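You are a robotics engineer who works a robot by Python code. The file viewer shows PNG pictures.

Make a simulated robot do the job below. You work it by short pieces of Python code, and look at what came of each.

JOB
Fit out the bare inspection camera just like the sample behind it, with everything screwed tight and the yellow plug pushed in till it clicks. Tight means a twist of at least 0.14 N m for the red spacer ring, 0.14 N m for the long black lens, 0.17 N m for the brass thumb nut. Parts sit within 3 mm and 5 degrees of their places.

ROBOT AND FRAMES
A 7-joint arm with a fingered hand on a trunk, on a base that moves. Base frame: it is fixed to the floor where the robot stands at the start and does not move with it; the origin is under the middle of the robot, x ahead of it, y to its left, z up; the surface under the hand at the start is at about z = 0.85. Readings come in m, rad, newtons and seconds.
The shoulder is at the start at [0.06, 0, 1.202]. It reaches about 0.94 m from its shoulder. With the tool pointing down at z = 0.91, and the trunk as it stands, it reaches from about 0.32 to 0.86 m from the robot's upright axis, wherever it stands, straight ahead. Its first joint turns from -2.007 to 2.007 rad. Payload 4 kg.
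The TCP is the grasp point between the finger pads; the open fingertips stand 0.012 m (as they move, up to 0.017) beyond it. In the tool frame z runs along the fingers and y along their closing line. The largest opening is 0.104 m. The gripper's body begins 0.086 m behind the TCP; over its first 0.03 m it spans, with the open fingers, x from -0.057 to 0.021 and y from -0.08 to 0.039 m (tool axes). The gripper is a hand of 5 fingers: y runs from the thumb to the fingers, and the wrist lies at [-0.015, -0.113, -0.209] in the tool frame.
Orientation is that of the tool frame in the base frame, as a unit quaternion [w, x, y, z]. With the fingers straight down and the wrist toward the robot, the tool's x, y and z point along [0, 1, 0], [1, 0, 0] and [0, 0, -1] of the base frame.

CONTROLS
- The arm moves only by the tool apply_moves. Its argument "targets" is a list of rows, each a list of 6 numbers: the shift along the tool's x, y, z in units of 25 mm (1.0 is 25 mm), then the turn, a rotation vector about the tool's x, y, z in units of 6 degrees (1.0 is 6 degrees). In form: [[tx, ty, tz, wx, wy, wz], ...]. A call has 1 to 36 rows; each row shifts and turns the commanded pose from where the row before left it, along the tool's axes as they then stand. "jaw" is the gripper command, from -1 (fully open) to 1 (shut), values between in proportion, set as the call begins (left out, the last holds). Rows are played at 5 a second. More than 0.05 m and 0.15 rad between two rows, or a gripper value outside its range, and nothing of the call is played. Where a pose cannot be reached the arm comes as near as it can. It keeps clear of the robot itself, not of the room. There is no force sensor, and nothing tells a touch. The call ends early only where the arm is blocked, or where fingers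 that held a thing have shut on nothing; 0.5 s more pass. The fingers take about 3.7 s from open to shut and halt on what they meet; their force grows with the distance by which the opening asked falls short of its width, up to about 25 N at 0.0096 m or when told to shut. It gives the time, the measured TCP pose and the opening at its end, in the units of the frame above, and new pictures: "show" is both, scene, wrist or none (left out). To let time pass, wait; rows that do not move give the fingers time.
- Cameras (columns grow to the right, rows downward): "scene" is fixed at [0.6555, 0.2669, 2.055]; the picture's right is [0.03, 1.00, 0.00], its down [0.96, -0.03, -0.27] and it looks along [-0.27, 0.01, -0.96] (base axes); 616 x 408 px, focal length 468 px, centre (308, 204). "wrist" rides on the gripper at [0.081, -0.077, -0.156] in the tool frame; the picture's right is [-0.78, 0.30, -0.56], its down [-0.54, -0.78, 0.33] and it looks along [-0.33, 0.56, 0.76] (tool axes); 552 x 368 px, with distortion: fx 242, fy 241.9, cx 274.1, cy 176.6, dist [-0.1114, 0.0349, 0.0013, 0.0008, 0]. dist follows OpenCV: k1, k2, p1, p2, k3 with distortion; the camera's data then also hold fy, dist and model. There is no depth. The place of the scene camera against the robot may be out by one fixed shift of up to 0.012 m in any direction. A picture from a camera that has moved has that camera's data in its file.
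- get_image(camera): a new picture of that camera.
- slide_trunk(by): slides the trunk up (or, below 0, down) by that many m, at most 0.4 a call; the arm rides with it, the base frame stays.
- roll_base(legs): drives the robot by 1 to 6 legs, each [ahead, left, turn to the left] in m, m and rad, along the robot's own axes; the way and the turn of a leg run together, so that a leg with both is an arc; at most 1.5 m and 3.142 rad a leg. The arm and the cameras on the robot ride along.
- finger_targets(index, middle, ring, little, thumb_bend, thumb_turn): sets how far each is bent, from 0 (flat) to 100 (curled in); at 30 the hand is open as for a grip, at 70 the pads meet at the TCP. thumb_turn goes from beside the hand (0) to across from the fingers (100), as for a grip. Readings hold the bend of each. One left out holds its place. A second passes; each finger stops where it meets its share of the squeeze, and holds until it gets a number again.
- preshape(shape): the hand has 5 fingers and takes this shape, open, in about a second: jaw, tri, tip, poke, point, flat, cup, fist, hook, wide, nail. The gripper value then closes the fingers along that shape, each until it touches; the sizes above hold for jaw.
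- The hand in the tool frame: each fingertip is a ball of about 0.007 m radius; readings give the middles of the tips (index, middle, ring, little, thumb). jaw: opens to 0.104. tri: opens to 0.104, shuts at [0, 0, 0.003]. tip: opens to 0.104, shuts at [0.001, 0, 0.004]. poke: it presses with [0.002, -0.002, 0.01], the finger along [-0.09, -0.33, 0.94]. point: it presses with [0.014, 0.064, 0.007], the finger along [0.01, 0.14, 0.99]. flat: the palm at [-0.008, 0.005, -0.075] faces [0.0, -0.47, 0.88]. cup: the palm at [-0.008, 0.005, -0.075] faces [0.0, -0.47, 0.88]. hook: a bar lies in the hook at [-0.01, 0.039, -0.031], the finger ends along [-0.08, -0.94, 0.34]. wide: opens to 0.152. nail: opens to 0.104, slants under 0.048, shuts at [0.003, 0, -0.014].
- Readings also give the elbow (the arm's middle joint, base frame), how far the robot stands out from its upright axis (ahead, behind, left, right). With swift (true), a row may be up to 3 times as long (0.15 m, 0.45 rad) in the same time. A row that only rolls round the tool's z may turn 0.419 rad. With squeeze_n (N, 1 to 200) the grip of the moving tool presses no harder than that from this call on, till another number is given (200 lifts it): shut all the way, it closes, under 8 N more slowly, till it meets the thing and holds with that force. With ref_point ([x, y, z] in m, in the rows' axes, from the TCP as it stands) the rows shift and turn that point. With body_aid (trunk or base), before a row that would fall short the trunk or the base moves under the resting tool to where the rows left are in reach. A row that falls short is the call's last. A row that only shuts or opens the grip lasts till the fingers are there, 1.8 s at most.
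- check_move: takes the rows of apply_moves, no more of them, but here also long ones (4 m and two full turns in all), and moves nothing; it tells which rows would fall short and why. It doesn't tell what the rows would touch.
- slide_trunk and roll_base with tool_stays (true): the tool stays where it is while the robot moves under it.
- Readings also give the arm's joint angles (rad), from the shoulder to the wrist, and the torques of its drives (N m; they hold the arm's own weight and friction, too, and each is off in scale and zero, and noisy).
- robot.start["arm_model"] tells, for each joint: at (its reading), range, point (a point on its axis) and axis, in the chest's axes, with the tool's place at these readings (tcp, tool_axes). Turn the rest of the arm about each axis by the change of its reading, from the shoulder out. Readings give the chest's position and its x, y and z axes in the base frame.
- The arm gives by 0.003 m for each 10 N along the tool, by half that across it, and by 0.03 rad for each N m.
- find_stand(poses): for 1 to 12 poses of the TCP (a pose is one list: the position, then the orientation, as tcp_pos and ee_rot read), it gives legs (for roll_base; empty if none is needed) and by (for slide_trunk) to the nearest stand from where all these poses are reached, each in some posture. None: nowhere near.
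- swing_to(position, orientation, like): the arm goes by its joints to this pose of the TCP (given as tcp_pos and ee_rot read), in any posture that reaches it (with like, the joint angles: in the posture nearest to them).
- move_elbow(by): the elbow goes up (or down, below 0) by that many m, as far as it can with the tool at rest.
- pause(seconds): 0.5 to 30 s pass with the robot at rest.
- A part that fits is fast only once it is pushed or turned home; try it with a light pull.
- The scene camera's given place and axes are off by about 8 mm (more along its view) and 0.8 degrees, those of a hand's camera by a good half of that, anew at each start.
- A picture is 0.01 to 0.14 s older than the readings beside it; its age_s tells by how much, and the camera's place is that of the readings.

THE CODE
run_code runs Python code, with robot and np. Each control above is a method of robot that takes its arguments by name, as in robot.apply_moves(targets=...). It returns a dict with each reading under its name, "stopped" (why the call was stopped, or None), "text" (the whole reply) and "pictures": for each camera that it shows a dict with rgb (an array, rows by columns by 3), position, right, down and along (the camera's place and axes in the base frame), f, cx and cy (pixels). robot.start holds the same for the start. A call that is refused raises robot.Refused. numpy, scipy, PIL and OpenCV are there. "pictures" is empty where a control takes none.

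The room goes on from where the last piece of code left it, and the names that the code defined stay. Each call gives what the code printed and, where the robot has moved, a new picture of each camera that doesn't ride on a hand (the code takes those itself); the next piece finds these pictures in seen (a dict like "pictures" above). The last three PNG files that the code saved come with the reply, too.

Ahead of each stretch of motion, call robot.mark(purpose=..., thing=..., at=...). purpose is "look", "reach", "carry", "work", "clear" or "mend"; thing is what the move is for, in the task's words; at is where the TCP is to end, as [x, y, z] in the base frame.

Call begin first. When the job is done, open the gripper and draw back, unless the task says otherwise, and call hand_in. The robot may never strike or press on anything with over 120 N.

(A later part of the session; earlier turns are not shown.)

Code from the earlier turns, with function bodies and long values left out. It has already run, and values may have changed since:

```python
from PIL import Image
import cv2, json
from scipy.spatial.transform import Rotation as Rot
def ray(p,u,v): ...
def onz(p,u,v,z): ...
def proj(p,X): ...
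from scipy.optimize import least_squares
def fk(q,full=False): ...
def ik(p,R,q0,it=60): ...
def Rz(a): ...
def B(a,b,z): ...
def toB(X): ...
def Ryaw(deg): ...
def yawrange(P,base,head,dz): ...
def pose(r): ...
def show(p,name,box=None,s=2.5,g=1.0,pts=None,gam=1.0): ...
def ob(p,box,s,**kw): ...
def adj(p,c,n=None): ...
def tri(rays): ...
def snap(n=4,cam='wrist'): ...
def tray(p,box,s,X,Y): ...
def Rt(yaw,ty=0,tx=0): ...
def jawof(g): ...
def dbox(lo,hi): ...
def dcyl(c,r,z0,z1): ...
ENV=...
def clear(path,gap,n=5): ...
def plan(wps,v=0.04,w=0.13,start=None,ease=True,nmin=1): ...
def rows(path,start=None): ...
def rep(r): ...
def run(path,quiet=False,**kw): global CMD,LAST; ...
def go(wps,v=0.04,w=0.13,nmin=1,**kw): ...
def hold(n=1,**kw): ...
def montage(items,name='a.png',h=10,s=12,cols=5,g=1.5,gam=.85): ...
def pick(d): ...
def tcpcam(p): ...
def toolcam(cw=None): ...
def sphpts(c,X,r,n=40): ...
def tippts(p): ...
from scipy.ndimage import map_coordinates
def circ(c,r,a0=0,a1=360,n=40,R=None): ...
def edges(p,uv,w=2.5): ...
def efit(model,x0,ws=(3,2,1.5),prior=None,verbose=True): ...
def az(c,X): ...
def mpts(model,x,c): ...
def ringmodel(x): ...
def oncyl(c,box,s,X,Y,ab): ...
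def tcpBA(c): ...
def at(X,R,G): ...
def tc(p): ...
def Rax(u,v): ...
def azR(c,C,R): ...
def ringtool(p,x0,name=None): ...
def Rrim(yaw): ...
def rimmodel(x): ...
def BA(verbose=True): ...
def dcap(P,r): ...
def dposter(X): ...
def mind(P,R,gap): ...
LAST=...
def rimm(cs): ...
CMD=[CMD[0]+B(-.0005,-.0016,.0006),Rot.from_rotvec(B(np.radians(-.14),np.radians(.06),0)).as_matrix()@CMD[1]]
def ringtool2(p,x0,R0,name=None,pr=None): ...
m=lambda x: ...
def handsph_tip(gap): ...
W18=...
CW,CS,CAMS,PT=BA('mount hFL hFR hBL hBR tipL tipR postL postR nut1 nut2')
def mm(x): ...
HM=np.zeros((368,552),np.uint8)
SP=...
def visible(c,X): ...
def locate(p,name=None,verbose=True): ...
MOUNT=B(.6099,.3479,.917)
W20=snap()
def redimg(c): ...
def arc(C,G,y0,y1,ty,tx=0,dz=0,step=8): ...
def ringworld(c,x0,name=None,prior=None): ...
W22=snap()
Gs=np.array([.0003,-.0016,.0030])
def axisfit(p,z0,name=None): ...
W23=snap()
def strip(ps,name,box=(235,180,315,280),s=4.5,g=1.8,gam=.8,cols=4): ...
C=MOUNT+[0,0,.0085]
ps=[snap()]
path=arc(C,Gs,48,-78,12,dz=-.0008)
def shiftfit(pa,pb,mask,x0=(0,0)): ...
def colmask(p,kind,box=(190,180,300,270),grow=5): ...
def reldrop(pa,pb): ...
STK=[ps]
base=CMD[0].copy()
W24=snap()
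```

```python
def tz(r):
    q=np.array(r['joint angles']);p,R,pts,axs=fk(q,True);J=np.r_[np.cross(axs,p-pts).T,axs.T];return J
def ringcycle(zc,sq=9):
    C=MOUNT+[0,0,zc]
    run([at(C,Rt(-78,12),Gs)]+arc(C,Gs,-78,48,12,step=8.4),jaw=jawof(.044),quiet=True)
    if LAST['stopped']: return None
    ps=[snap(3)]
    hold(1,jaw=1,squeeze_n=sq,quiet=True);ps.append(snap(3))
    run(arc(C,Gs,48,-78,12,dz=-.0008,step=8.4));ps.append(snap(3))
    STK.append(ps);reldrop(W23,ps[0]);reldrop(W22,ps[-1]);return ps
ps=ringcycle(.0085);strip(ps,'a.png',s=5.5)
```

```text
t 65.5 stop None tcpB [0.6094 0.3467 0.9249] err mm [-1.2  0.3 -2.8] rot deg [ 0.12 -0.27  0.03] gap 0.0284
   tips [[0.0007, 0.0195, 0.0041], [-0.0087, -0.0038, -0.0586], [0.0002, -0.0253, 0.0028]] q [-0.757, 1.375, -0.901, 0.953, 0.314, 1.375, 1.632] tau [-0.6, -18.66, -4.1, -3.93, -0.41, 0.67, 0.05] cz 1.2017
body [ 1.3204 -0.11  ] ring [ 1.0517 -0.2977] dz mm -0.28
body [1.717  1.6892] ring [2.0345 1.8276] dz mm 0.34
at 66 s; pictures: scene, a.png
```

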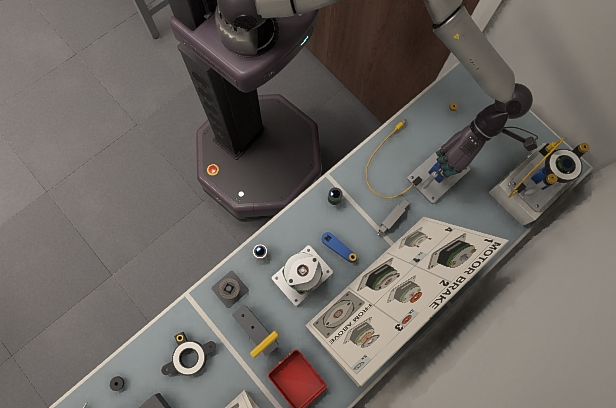

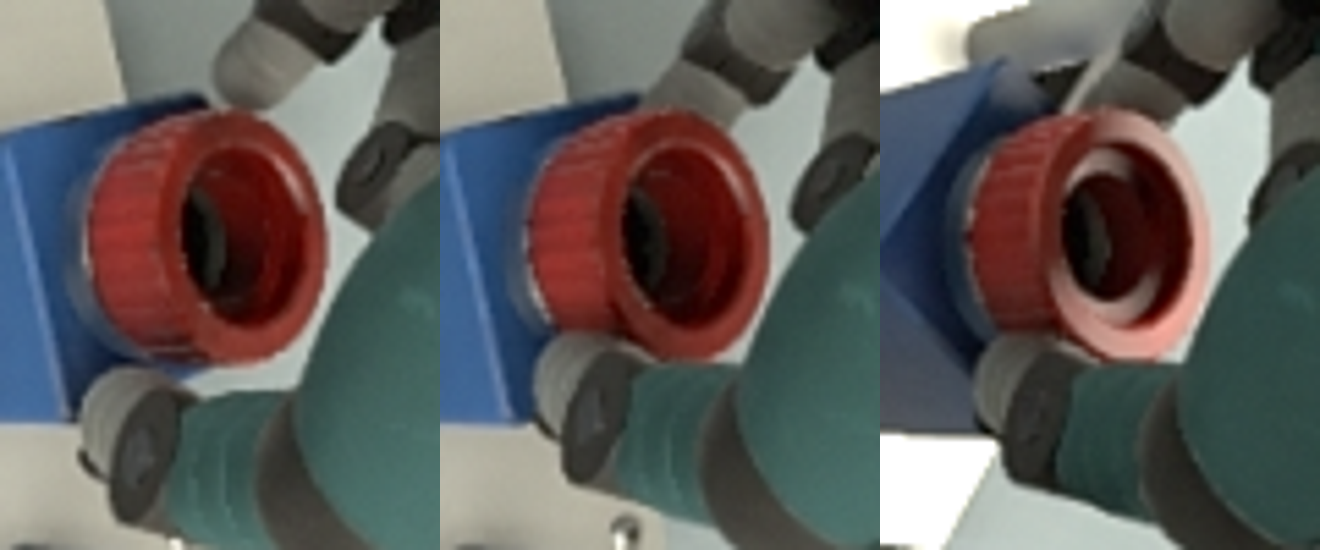

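```python
def twist(r): return r['fingertips'][0][0]-r['fingertips'][4][0]
zc=.0082
for k in range(3):
    ps=ringcycle(zc);zc-=.00028
    print('twist mm',round(twist(LAST)*1000,1))
    if ps is None or LAST['stopped'] or abs(twist(LAST))>.0025: break
strip([p for s in STK[-3:] for p in s],'a.png',s=4.5,cols=3)
axisfit(STK[-1][0],.925)
```

```text
t 75.3 stop None tcpB [0.6099 0.347  0.9242] err mm [-0.7  0.5 -3.2] rot deg [ 0.15 -0.27  0.29] gap 0.0304
   tips [[0.0003, 0.02, 0.0038], [-0.0078, -0.0016, -0.0592], [-0.0004, -0.0243, 0.0028]] q [-0.768, 1.384, -0.922, 0.96, 0.337, 1.372, 1.62] tau [-0.23, -19.4, -4.02, -3.2, -0.57, 1.03, -0.03] cz 1.2029
body [ 2.5191 -0.626 ] ring [ 2.2455 -0.871 ] dz mm -0.27
body [2.1475 0.8489] ring [2.5313 0.965 ] dz mm 0.42
twist mm 0.7
t 85.3 stop None tcpB [0.6099 0.3478 0.9232] err mm [-0.6  1.4 -3.9] rot deg [ 0.01 -0.25  0.04] gap 0.0298
   tips [[-0.0006, 0.0215, 0.0034], [-0.0075, -0.0012, -0.0585], [0.0012, -0.0223, 0.0029]] q [-0.775, 1.393, -0.942, 0.956, 0.356, 1.382, 1.618] tau [-0.16, -18.03, -3.93, -2.3, -0.49, 1.32, -0.05] cz 1.2013
body [ 2.8766 -1.9485] ring [ 2.5685 -2.2854] dz mm -0.3
body [ 2.4787 -0.2694] ring [ 2.7533 -0.4964] dz mm 0.34
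twist mm -1.8
t 95.3 stop None tcpB [0.6093 0.349  0.9238] err mm [-1.2  2.6 -3. ] rot deg [ 0.27 -0.4   0.64] gap 0.0306
   tips [[-0.0001, 0.0216, 0.0041], [-0.0086, -0.0038, -0.0577], [0.0022, -0.0231, 0.0024]] q [-0.796, 1.412, -0.997, 0.969, 0.415, 1.375, 1.583] tau [0.16, -16.36, -3.33, -0.32, -0.69, 2.27, -0.19] cz 1.2023
body [ 5.3603 -1.0443] ring [ 4.6068 -1.1632] dz mm -0.83
body [ 3.2901 -0.208 ] ring [ 3.1369 -0.4267] dz mm -0.14
twist mm -2.3
   located by ['hFL', 'hFR', 'shFL', 'shFR', 'shBR', 'nut1', 'nut2'] off cmd mm [-3.9  2.2 -1.9] [  0.02  -0.25 126.08]
   ring [0.6099 0.3479 0.9258] tilt deg [0. 0.]
   in tool mm [-3.   1.6 -0.2]
at 95 s; pictures: scene, a.png
```

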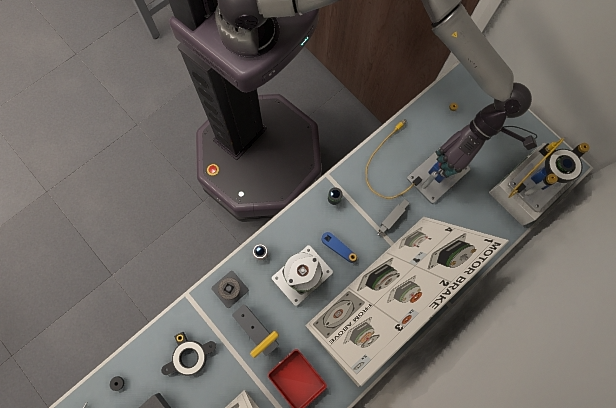

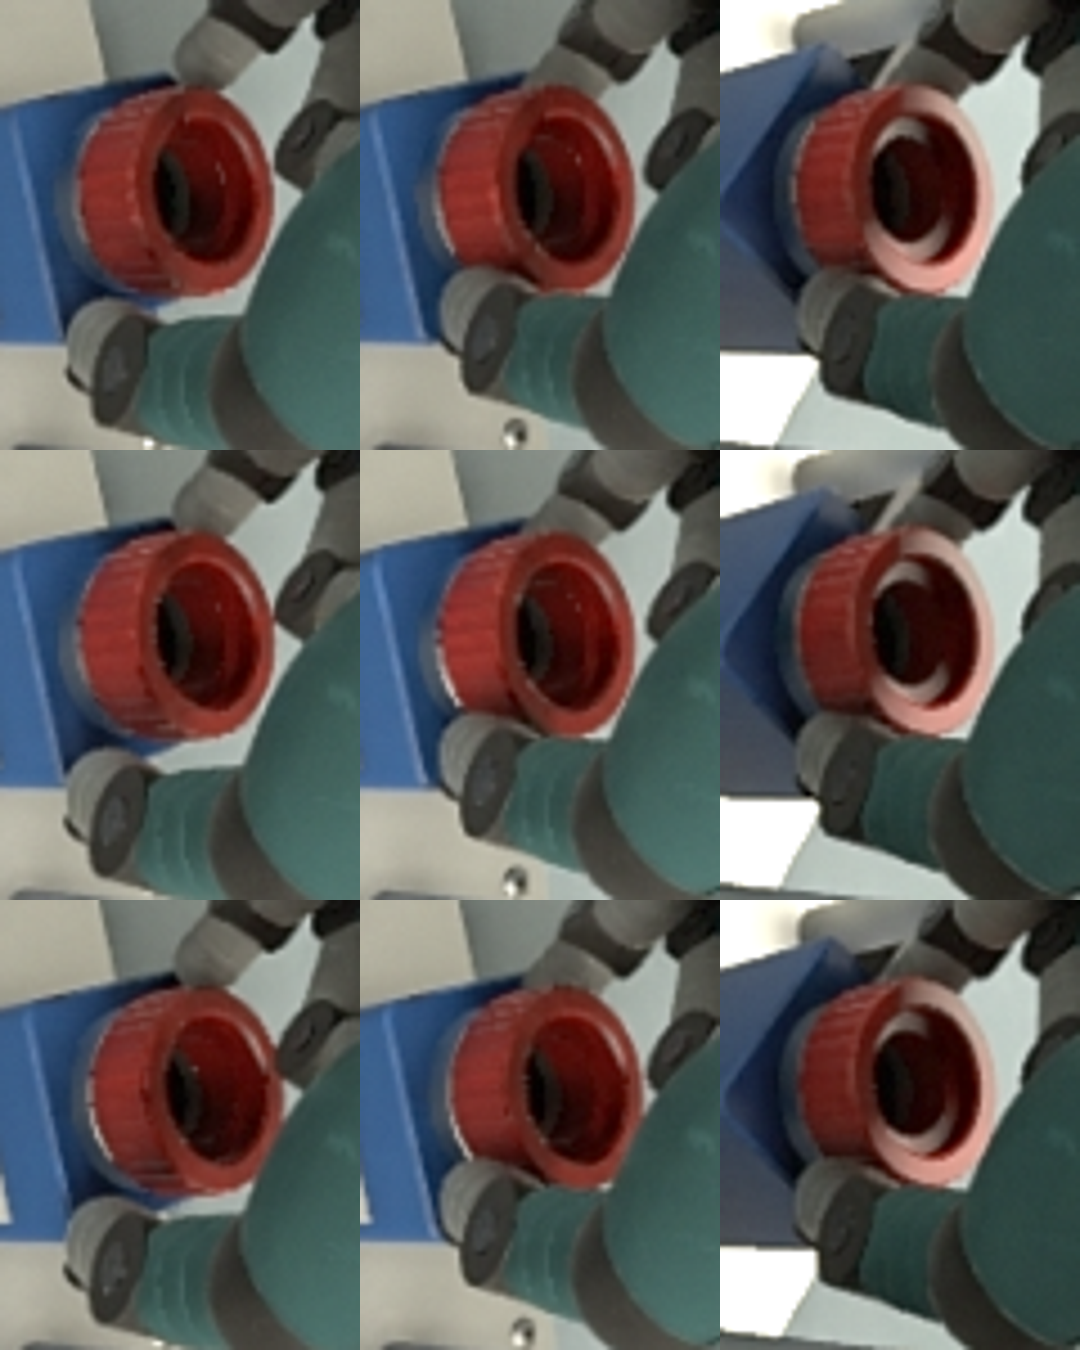

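```python
hold(1,jaw=jawof(.044));W25=snap();axisfit(W25,.926,'b.png')
def cast(c,uv):
    fs=[ENV[n] for n in('table','box','postL','postR','studL','studR','body','plate','gland','poster')]+SP
    D=np.array([ray(c,u,v)[1] for u,v in uv]);t=np.full(len(D),.03);best=np.full(len(D),9.);hit=np.zeros(len(D),bool)
    for i in range(150):
        X=c['position']+D*t[:,None];d=np.min([f(toB(X)) for f in fs],0);hit|=d<.002;t+=np.where(hit,0,np.maximum(d*.9,.001))
    return c['position']+D*(t+.002)[:,None],hit
def gray(p): 
    g=np.asarray(p['rgb'],float).mean(2);return np.clip(g*110/np.median(g[HM==0]),0,255).astype(np.uint8)
def mkref(p,c=None):
    c=c or locate(p,verbose=False)[0];m=(cv2.dilate(HM,np.ones((15,15)))==0).astype(np.uint8)
    uv=cv2.goodFeaturesToTrack(gray(p),150,.01,6,mask=m,blockSize=5)[:,0];X,ok=cast(c,uv);ok&=np.linalg.norm(X-c['position'],axis=1)<.42
    return dict(p=p,c=c,uv=uv[ok],X=X[ok])
def relloc(ref,p):
    uv,st,err=cv2.calcOpticalFlowPyrLK(gray(ref['p']),gray(p),ref['uv'][:,None].copy(),None,winSize=(11,11),maxLevel=2,criteria=(3,50,.001))
    ok=st[:,0]>0;uv=uv[:,0]
    s=least_squares(lambda x:(proj(adj(ref['c'],x),ref['X'][ok])-uv[ok]).ravel(),np.zeros(6),x_scale=.001,loss='soft_l1',f_scale=.3)
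    s=least_squares(lambda x:(proj(adj(ref['c'],x),ref['X'][ok])-uv[ok]).ravel(),s.x,x_scale=.001,loss='cauchy',f_scale=.15)
    c=adj(ref['c'],s.x);c['rgb']=p['rgb'];c['id']=p['id'];return c,np.median(np.abs(s.fun))
REF=mkref(W18,CAMS[W18['id']])
c19,_,_=locate(W20,verbose=False);REF=mkref(W23)
for p in [W20,W23]+[s[0] for s in STK[1:]]:
    c,e=relloc(REF,p);P,R=tcpBA(c);print(round(e,2),'tcp',toB(P),np.degrees(toB(Rot.from_matrix(R@Rt(48,12).T).as_rotvec())).round(2),'read',toB(p['r']['tcp_pos']),end='');ringworld(c,[.6099,.3479,.926,0,0],prior=[1e-5,1,1,1e-5,1e-5])
REF2=mkref(W25)
for p in [W22]+[s[-1] for s in STK]+[W25]:
    c,e=relloc(REF2,p);P,R=tcpBA(c);print(round(e,2),'tcp',toB(P),np.degrees(toB(Rot.from_matrix(R@Rt(-78,12).T).as_rotvec())).round(2),'read',toB(p['r']['tcp_pos']),end='');ringworld(c,[.6099,.3479,.926,0,0],prior=[1,1e-5,1,1e-5,1e-5])
strip([W20,W23]+[s[0] for s in STK[1:]],'a.png',box=(235,195,300,255),s=7,cols=3)
```

```text
t 96.7 stop None tcpB [0.6076 0.3475 0.9232] err mm [-3.   1.1 -3.6] rot deg [-0.17  0.03 -0.05] gap 0.0442
   tips [[-0.0001, 0.029, 0.0042], [-0.009, -0.004, -0.0484], [0.0015, -0.03, 0.0022]] q [-0.791, 1.417, -0.993, 0.958, 0.412, 1.391, 1.59] tau [-0.67, -19.98, -5.23, -3.55, -0.81, 0.29, 0.01] cz 1.2026
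   located by ['hFL', 'hBL', 'hBR'] off cmd mm [-3.6  0.7 -4. ] [-0.09  0.03  0.09]
   ring [0.6099 0.3479 0.9264] tilt deg [-0. -0.]
   in tool mm [ 2.2 -0.2 -4.1]
0.09 tcp [0.6121 0.3476 0.9282] [ 0.3   0.12 -0.49] read [0.6132 0.3487 0.9283]   ring [0.6099 0.3476 0.9259] tilt deg [ 0. -0.]
0.0 tcp [0.6099 0.3492 0.9274] [ 0.06 -0.12 -0.06] read [0.6121 0.3499 0.9265]   ring [0.6099 0.3475 0.9257] tilt deg [0. 0.]
0.07 tcp [0.6091 0.3492 0.9266] [ 0.29  0.14 -0.11] read [0.6101 0.3504 0.9268]   ring [0.6099 0.3476 0.9254] tilt deg [0. 0.]
0.07 tcp [0.6084 0.349  0.9254] [ 0.33 -0.16  0.01] read [0.6098 0.351  0.926 ]   ring [0.6099 0.3476 0.9251] tilt deg [ 0. -0.]
0.1 tcp [0.6082 0.3479 0.9246] [ 0.25 -0.27  0.1 ] read [0.6091 0.3489 0.9243]   ring [0.6099 0.3475 0.9248] tilt deg [0. 0.]
0.1 tcp [0.6065 0.3492 0.9238] [ 0.25 -0.19 -0.  ] read [0.6081 0.3513 0.9253]   ring [0.6099 0.3476 0.9245] tilt deg [0. 0.]
0.1 tcp [0.6083 0.3476 0.9278] [0.27 0.16 0.02] read [0.6094 0.348  0.9272]   ring [0.6092 0.3479 0.927 ] tilt deg [-0.  0.]
0.09 tcp [0.6099 0.347  0.9267] [0.31 0.04 0.11] read [0.6108 0.3472 0.927 ]   ring [0.6091 0.3479 0.9267] tilt deg [-0.  0.]
0.07 tcp [0.6099 0.3469 0.9259] [ 0.16 -0.13  0.11] read [0.6094 0.3467 0.9249]   ring [0.6091 0.3479 0.9266] tilt deg [-0.  0.]
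0.07 tcp [0.6092 0.3471 0.9246] [ 0.18 -0.2   0.34] read [0.6099 0.347  0.9242]   ring [0.6092 0.3479 0.9264] tilt deg [-0. -0.]
0.05 tcp [0.6086 0.3481 0.9241] [-0.06 -0.22  0.05] read [0.6099 0.3478 0.9232]   ring [0.6093 0.3479 0.9262] tilt deg [-0. -0.]
0.04 tcp [0.6092 0.3485 0.924 ] [ 0.3  -0.32  0.7 ] read [0.6093 0.349  0.9238]   ring [0.6092 0.3479 0.9258] tilt deg [-0.  0.]
0.0 tcp [0.607  0.3471 0.9229] [-0.09  0.03  0.09] read [0.6076 0.3475 0.9232]   ring [0.6091 0.3479 0.9257] tilt deg [ 0. -0.]
at 97 s; pictures: scene, b.png, a.png
```

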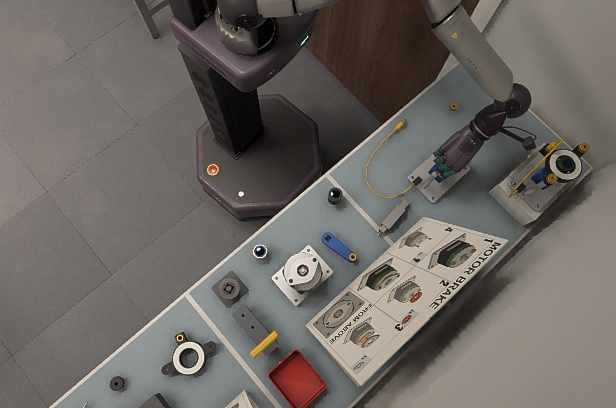

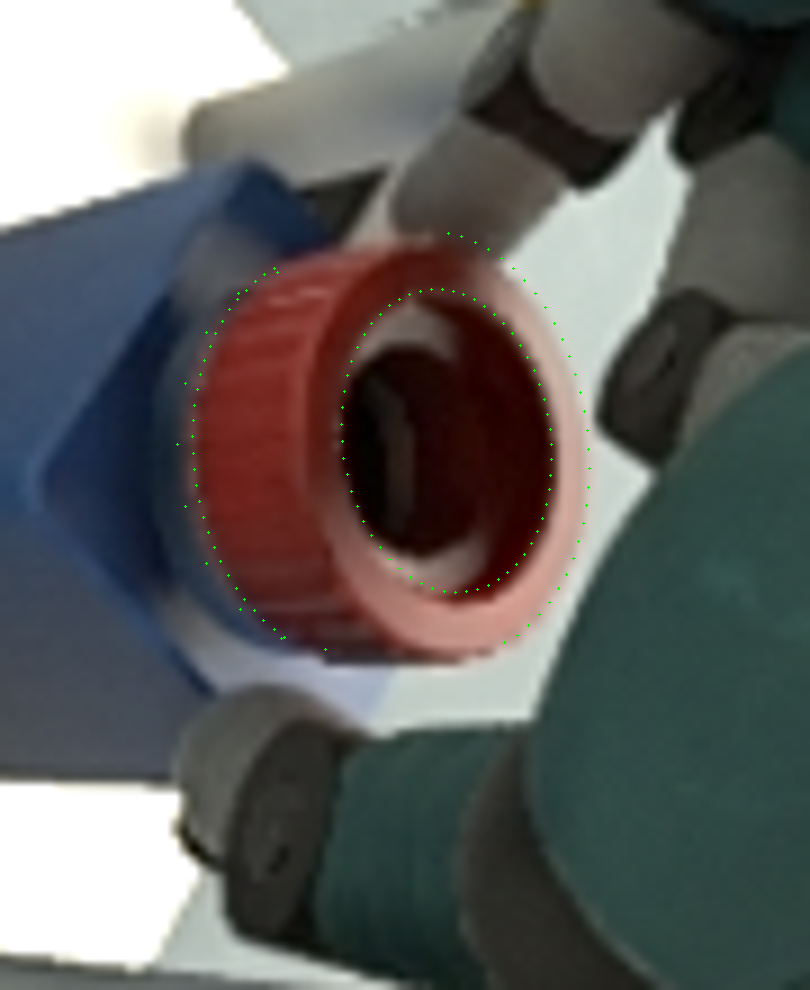

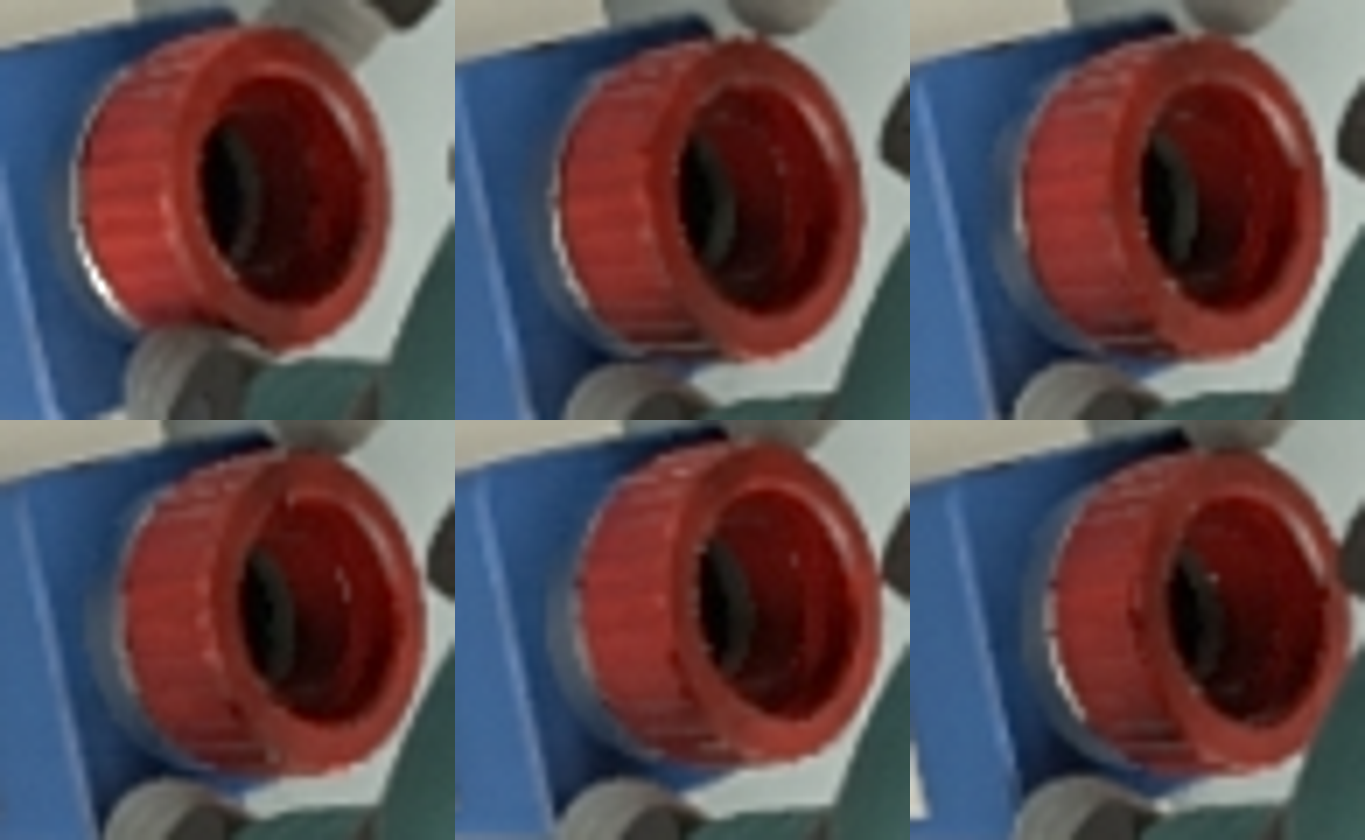

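```python
AX=B(.6096,.3477,.917)
def anchor(P,R,k=1.,kr=.5):
    CMD[0]=CMD[0]+k*(P-CMD[0]);CMD[1]=Rot.from_rotvec(kr*Rot.from_matrix(R@CMD[1].T).as_rotvec()).as_matrix()@CMD[1]
anchor(*tcpBA(REF2['c']))
ZR=[]
def ringz(ref,p,prior):
    c,e=relloc(ref,p);return ringworld(c,[.6099,.3479,.925,0,0],prior=prior)[2],c
def ringcycle(zc,sq=9,opened=False):
    C=AX+[0,0,zc]
    run(([] if opened else [tuple(CMD)])+arc(C,Gs,-78,48,12,step=8.4),jaw=jawof(.044),quiet=True)
    if LAST['stopped']: return None
    ps=[snap(3)];z0,c=ringz(REF,ps[0],[1e-5,1,1,1e-5,1e-5]);P,R=tcpBA(c);print('   drift',(toB(P-CMD[0])*1000).round(1));anchor(P,R,.8,.3)
    run([at(C,Rt(48,12),Gs)]*3,jaw=1,squeeze_n=sq,quiet=True);ps.append(snap(3))
    run(arc(C,Gs,48,-78,12,dz=-.0002,step=8.4));ps.append(snap(3));z1,c=ringz(REF2,ps[-1],[1,1e-5,1,1e-5,1e-5])
    STK.append(ps);ZR.append((z0,z1));return ps
zc=.0082;zprev=.92575
for k in range(3):
    ps=ringcycle(zc,opened=(k==0));zc-=.00028
    print('twist mm',round(twist(LAST)*1000,1),'drop',round((zprev-ZR[-1][1])*1000,2))
    if ps is None or LAST['stopped'] or abs(twist(LAST))>.0025 or zprev-ZR[-1][1]<.00012: break
    zprev=ZR[-1][1]
strip([p for s in STK[-(k+1):] for p in s],'a.png',s=4.5,cols=3)
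```

```text
ring [0.6099 0.3476 0.9243] tilt deg [0. 0.]
   drift [-1.2 -0.8 -1.3]
t 105.6 stop None tcpB [0.6108 0.347  0.929 ] err mm [0.5 0.8 1. ] rot deg [-0.18  0.02 -0.2 ] gap 0.028
   tips [[-0.0009, 0.0195, 0.0035], [-0.0089, -0.0031, -0.058], [0.0003, -0.025, 0.0029]] q [-0.785, 1.421, -1.009, 0.941, 0.421, 1.408, 1.585] tau [-0.71, -19.92, -4.65, -4.76, -0.43, -0.2, 0.18] cz 1.2021
   ring [0.6091 0.3479 0.9255] tilt deg [-0. -0.]
twist mm -1.2 drop 0.28
   ring [0.6099 0.3476 0.9241] tilt deg [0. 0.]
   drift [-1.1 -0.6 -1.5]
t 115.2 stop None tcpB [0.6095 0.3466 0.9259] err mm [-0.8  0.4 -1.8] rot deg [0.11 0.1  0.18] gap 0.0267
   tips [[0.0006, 0.021, 0.0039], [-0.0072, -0.0025, -0.0581], [0.0002, -0.0235, 0.0038]] q [-0.796, 1.431, -1.033, 0.948, 0.45, 1.407, 1.569] tau [-1.87, -21.08, -5.73, -5.3, -0.52, -0.3, 0.19] cz 1.2028
   ring [0.6092 0.3479 0.9253] tilt deg [-0. -0.]
twist mm 0.4 drop 0.17
   ring [0.6099 0.3476 0.9238] tilt deg [0. 0.]
   drift [-1.3 -0.2 -1.7]
t 125.6 stop None tcpB [0.6118 0.3479 0.9287] err mm [1.6 1.7 1.3] rot deg [-0.38 -0.02  0.34] gap 0.0272
   tips [[0.0009, 0.0209, 0.0044], [-0.0094, -0.0029, -0.0593], [-0.0008, -0.0237, 0.0035]] q [-0.798, 1.436, -1.054, 0.941, 0.464, 1.417, 1.56] tau [-0.72, -18.83, -3.99, -3.35, -0.29, 0.59, 0.14] cz 1.2008
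   ring [0.6093 0.3479 0.9252] tilt deg [-0.  0.]
twist mm 1.7 drop 0.12
at 126 s; pictures: scene, a.png
```

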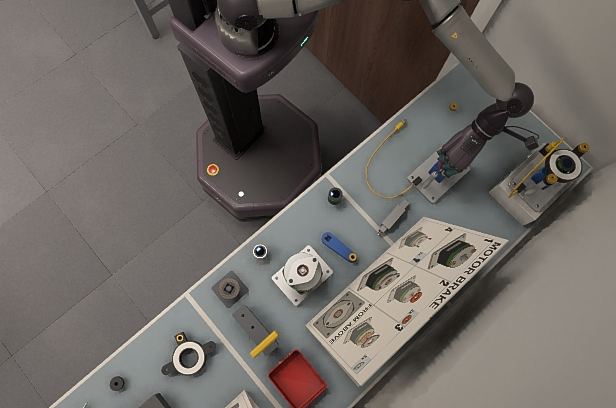

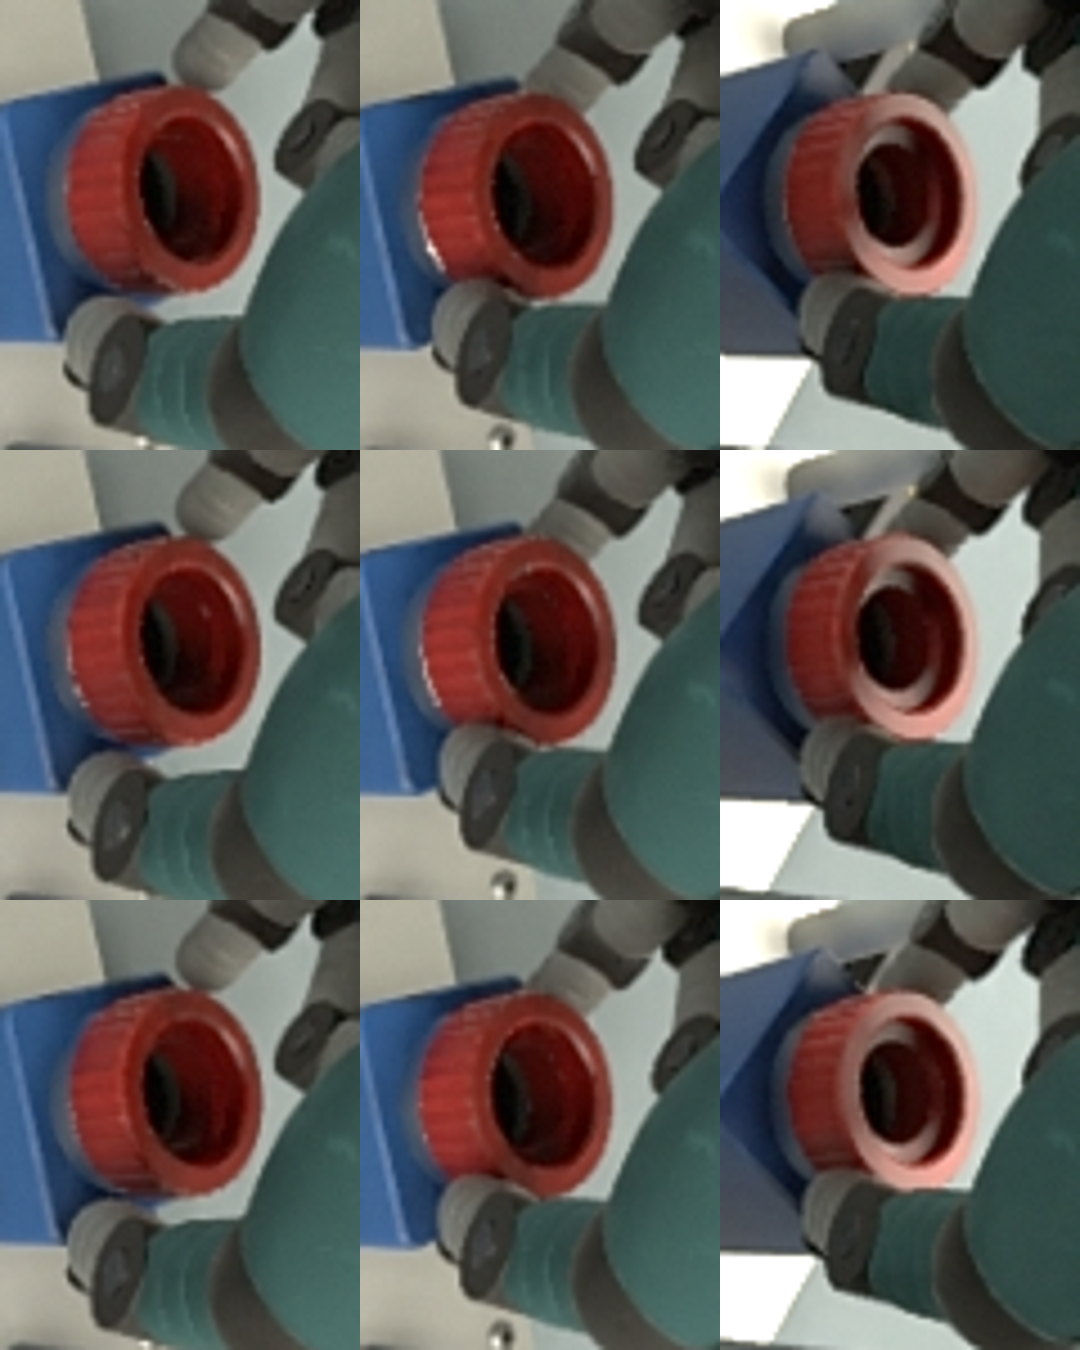

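```python
from scipy.ndimage import gaussian_filter1d
def knurl(c,C,r,z0,z1,N=None,span=(-50,50),ch=0):
    a=az(c,C);t=np.arange(a+span[0],a+span[1],.25);I=0
    for z in np.linspace(z0,z1,9):
        uv=proj(c,circ(C+[0,0,z],r,t[0],t[-1],len(t)));I=I+map_coordinates(np.asarray(c['rgb'],float)[...,ch],[uv[:,1],uv[:,0]],order=3)
    I=np.log(np.maximum(I,1));I=(I-gaussian_filter1d(I,24))*np.hanning(len(t))
    if N is None:
        Ns=np.arange(15,70);A=np.abs(np.exp(-1j*np.outer(Ns,np.radians(t)))@I);return Ns,A
    z=np.exp(-1j*N*np.radians(t))@I;return (-np.degrees(np.angle(z))/N)%(360/N),abs(z)
S=0
for s in STK[1:]:
    c,_=relloc(REF,s[0]);Ns,A=knurl(c,B(.6099,.3476,.9245),.018,-.003,.003);S=S+A
print(dict(zip(Ns.tolist(),S.round(1).tolist())))
N=Ns[S.argmax()]
for s in STK[1:]:
    c,_=relloc(REF,s[0]);c1,_=relloc(REF,s[1]);c2,_=relloc(REF2,s[-1])
    print(N,np.round(knurl(c,B(.6099,.3476,.9245),.018,-.003,.003,N),2),np.round(knurl(c1,B(.6099,.3476,.9245),.018,-.003,.003,N),2),np.round(knurl(c2,B(.6092,.3479,.926),.018,-.003,.003,N),2))
```

```text
{15: 4.0, 16: 3.8, 17: 4.0, 18: 4.4, 19: 4.4, 20: 4.2, 21: 4.5, 22: 6.0, 23: 8.1, 24: 10.5, 25: 12.8, 26: 15.1, 27: 17.1, 28: 18.6, 29: 19.4, 30: 19.0, 31: 17.4, 32: 14.9, 33: 11.7, 34: 8.6, 35: 6.3, 36: 5.3, 37: 4.9, 38: 4.2, 39: 3.0, 40: 2.0, 41: 1.7, 42: 2.1, 43: 2.1, 44: 1.9, 45: 1.5, 46: 1.4, 47: 1.5, 48: 1.7, 49: 1.8, 50: 1.7, 51: 1.4, 52: 1.1, 53: 1.3, 54: 1.7, 55: 2.1, 56: 2.4, 57: 2.5, 58: 2.4, 59: 2.3, 60: 2.1, 61: 1.8, 62: 1.5, 63: 1.1, 64: 1.0, 65: 1.1, 66: 1.2, 67: 1.3, 68: 1.3, 69: 1.2}
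29 [2.73 3.  ] [2.61 3.53] [11.29  1.35]
29 [10.81  2.55] [11.19  2.72] [6.32 1.08]
29 [6.95 2.76] [6.93 3.1 ] [0.9  1.12]
29 [0.21 1.92] [12.37  2.01] [7.37 0.9 ]
29 [7.55 2.9 ] [7.52 3.91] [2.53 1.26]
29 [1.87 3.02] [1.88 4.03] [10.35  1.08]
29 [9.63 3.2 ] [9.6  3.78] [0.44 1.72]
at 126 s; pictures: none, as the robot has not moved
```

```python
C=CMD[0]+CMD[1]@Gs
hold(2,jaw=1,squeeze_n=16);pa=snap()
run(arc(C,Gs,-78,-87,12,step=3));pb=snap()
for p in(STK[-1][-1],pa,pb):
    c,P,R=locate(p,verbose=False);x=ringworld(c,[.6092,.3479,.925,0,0],prior=[1,1e-5,1,1e-5,1e-5]);print(np.round(knurl(c,B(*x[:3]),.018,-.003,.003,29),2),np.degrees(Rot.from_matrix(R@Rt(0,12).T).as_rotvec()).round(1))
strip([STK[-2][-1],STK[-1][-1],pa,pb],'a.png',s=6,cols=2)
```

```text
t 126.3 stop None tcpB [0.6121 0.3477 0.9283] err mm [1.8 1.5 0.9] rot deg [-0.14 -0.08  0.42] gap 0.0267
   tips [[-0.0001, 0.0204, 0.0045], [-0.0087, -0.0023, -0.0586], [-0.0009, -0.023, 0.0028]] q [-0.798, 1.438, -1.054, 0.939, 0.464, 1.417, 1.559] tau [-1.38, -19.83, -4.54, -2.99, -0.35, 0.38, 0.12] cz 1.2008
t 127.8 stop None tcpB [0.6105 0.3482 0.928 ] err mm [0.5 2.1 0.6] rot deg [ 0.04 -0.04  0.47] gap 0.0267
   tips [[0.0008, 0.0212, 0.004], [-0.0084, -0.0016, -0.059], [-0.0001, -0.0224, 0.0037]] q [-0.738, 1.456, -1.045, 0.848, 0.494, 1.538, 1.684] tau [-1.0, -19.63, -4.19, -3.9, -0.21, 0.4, 0.21] cz 1.2008
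   ring [0.6095 0.3479 0.9253] tilt deg [-0. -0.]
[0.57 1.69] [  0.   -0.3 -77.6]
   ring [0.6094 0.3479 0.9254] tilt deg [ 0. -0.]
[11.98  1.49] [ -0.   -0.2 -77.6]
   ring [0.6086 0.3479 0.9242] tilt deg [-0.  0.]
[8.63 1.81] [  0.    0.1 -86.6]
at 128 s; pictures: scene, a.png
```

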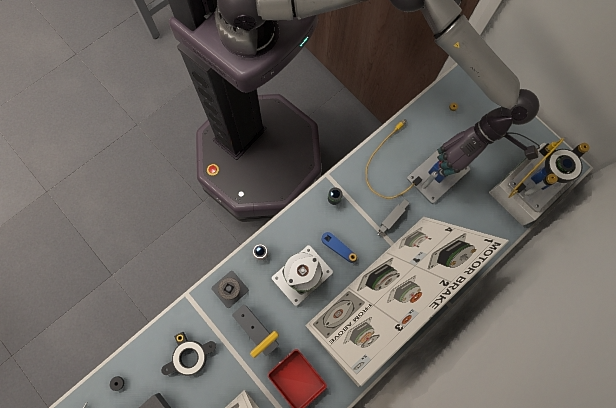

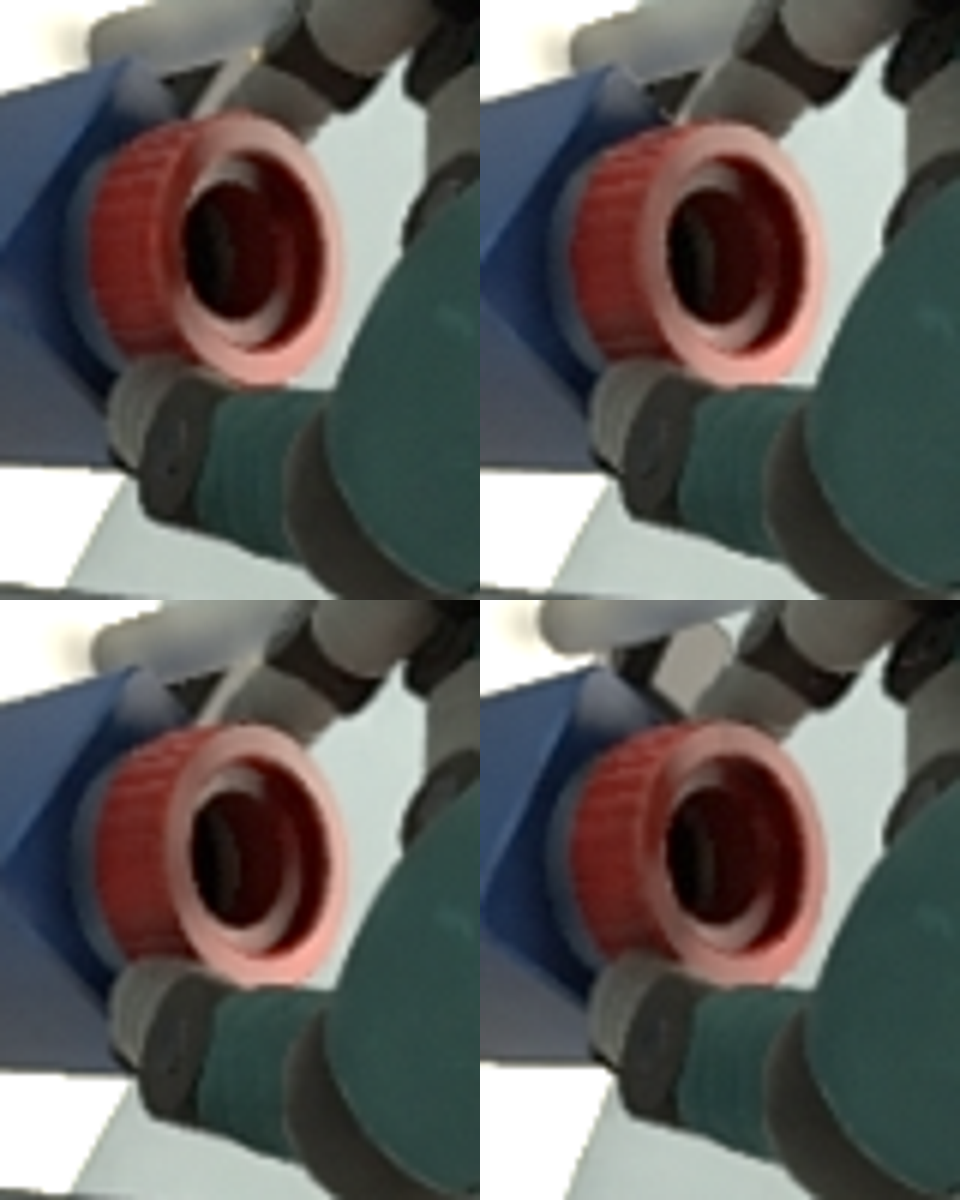

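```python
C=AX+[0,0,.0072]
run([tuple(CMD)]+arc(C,Gs,-87,-52,12,step=8.4),jaw=jawof(.042),quiet=True)
hold(1,jaw=1,squeeze_n=25)
run(arc(C,Gs,-52,-78,12,step=5));pc=snap()
T=[LAST['joint torques']]+[robot.pause(seconds=.5)['joint torques'] for i in range(2)];print(np.array(T))
c,_=relloc(REF2,pc);x=ringworld(c,[.6092,.3479,.925,0,0],prior=[1,1e-5,1,1e-5,1e-5]);print(np.round(knurl(c,B(.6092,.3479,.926),.018,-.003,.003,29),2))
strip([STK[-2][-1],pc],'a.png',s=6,cols=2)
```

```text
t 132.6 stop None tcpB [0.6116 0.3477 0.9254] err mm [ 0.8  1.  -1.8] rot deg [-0.05  0.07  0.05] gap 0.0284
   tips [[0.0, 0.0207, 0.0029], [-0.0087, -0.0028, -0.0535], [0.0001, -0.023, 0.0032]] q [-0.935, 1.368, -1.04, 1.206, 0.417, 1.023, 1.206] tau [0.49, -18.15, -6.76, -2.82, -0.96, 0.01, -0.06] cz 1.2003
t 134.5 stop None tcpB [0.609  0.3467 0.9253] err mm [-1.3  0.5 -1.9] rot deg [-0.42  0.24  0.49] gap 0.0255
   tips [[0.0, 0.0207, 0.0029], [-0.0087, -0.002, -0.0577], [-0.0049, -0.0224, 0.0013]] q [-0.803, 1.442, -1.056, 0.946, 0.468, 1.414, 1.559] tau [-0.21, -21.66, -6.5, -4.78, -0.82, -0.34, 0.34] cz 1.2003
[[ -0.21 -21.66  -6.5   -4.78  -0.82  -0.34   0.34]
 [ -0.16 -22.29  -6.68  -4.9   -0.87  -0.41   0.31]
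 [  0.37 -21.89  -7.11  -5.91  -0.87  -1.28   0.5 ]]
   ring [0.6093 0.3479 0.9252] tilt deg [ 0. -0.]
[6.19 1.16]
at 135 s; pictures: scene, a.png
```

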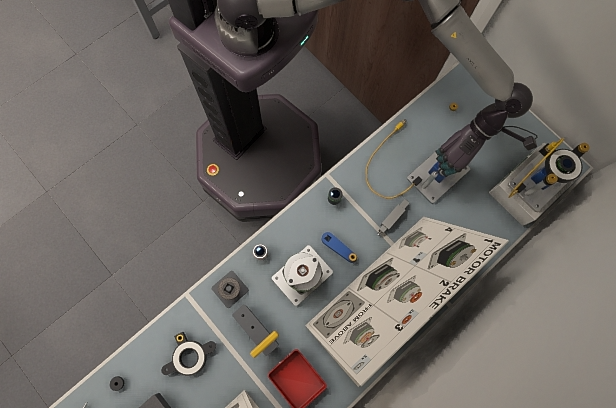

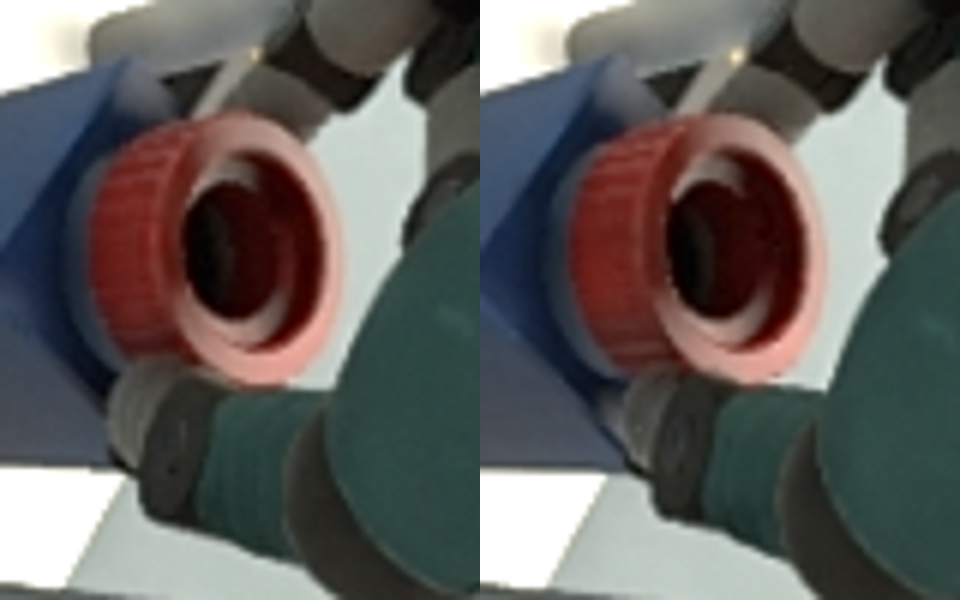

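```python
robot.mark(purpose='clear',thing='red spacer ring',at=(CMD[0]+[0,0,.075]).tolist())
hold(1,jaw=jawof(.046));W26=snap();c,_=relloc(REF2,W26);anchor(*tcpBA(c));print(np.round(knurl(c,B(.6092,.3479,.926),.018,-.003,.003,29),2))
LENS=PT['lens'].copy();print(toB(LENS))
ENV['lensT']=dcyl(toB(LENS)[:2],.018,.85,.898)
P0=CMD[0].copy()
path=plan([(P0+[0,0,.04],Rt(-76,12)),(P0+B(-.005,-.004,.085),Rt(-66,10)),(B(.51,.16,1.0),Rt(-10,2)),(LENS+[0,0,.04],Rt(20,0))],v=.04,w=.135);clear(path,.05,4);print(len(path))
ck=robot.check_move(targets=rows(path));print(ck['text'][:60])
if 'every row' in ck['text']:
    robot.mark(purpose='reach',thing='long black lens',at=(LENS-[0,0,.008]).tolist())
    run(path,jaw=jawof(.05));W27=snap();show(W27,'a.png',g=1.6);show(W27,'b.png',(190,170,300,270),10,1.8,gam=.7)
```

```text
t 136.9 stop None tcpB [0.6114 0.3484 0.9263] err mm [ 1.2  2.2 -0.9] rot deg [-0.16  0.03  0.05] gap 0.0474
   tips [[-0.0002, 0.0297, 0.0024], [-0.0079, -0.0029, -0.0465], [0.0005, -0.0315, 0.0024]] q [-0.796, 1.44, -1.056, 0.937, 0.469, 1.421, 1.562] tau [-0.58, -19.57, -5.33, -3.0, -0.82, 0.3, 0.02] cz 1.2016
[5.49 0.99]
[0.4761 0.0857 0.8969]
  clear postR (0.0083, 0, [0.002, 0.041, -0.007])
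  clear postL (0.0087, 0, [0.0, -0.034, -0.015])
  clear studL (0.0096, 0, [0.0, -0.035, -0.032])
  clear studR (0.012, 0, [0.002, 0.041, -0.007])
15
every row is in reach
fingertips at the last pose, as now be
t 140.6 stop None tcpB [0.4799 0.0852 0.9377] err mm [ 3.8 -0.5  0.8] rot deg [ 0.16 -0.03  0.03] gap 0.0492
   tips [[0.0001, 0.032, 0.003], [-0.0079, -0.0029, -0.0465], [0.0005, -0.0334, 0.0034]] q [0.616, 0.654, 0.11, 2.178, -1.114, -0.403, 0.421] tau [-0.19, -11.57, 1.61, -3.48, 0.1, -0.72, 0.07] cz 1.2012
at 141 s; pictures: scene, a.png, b.png
```

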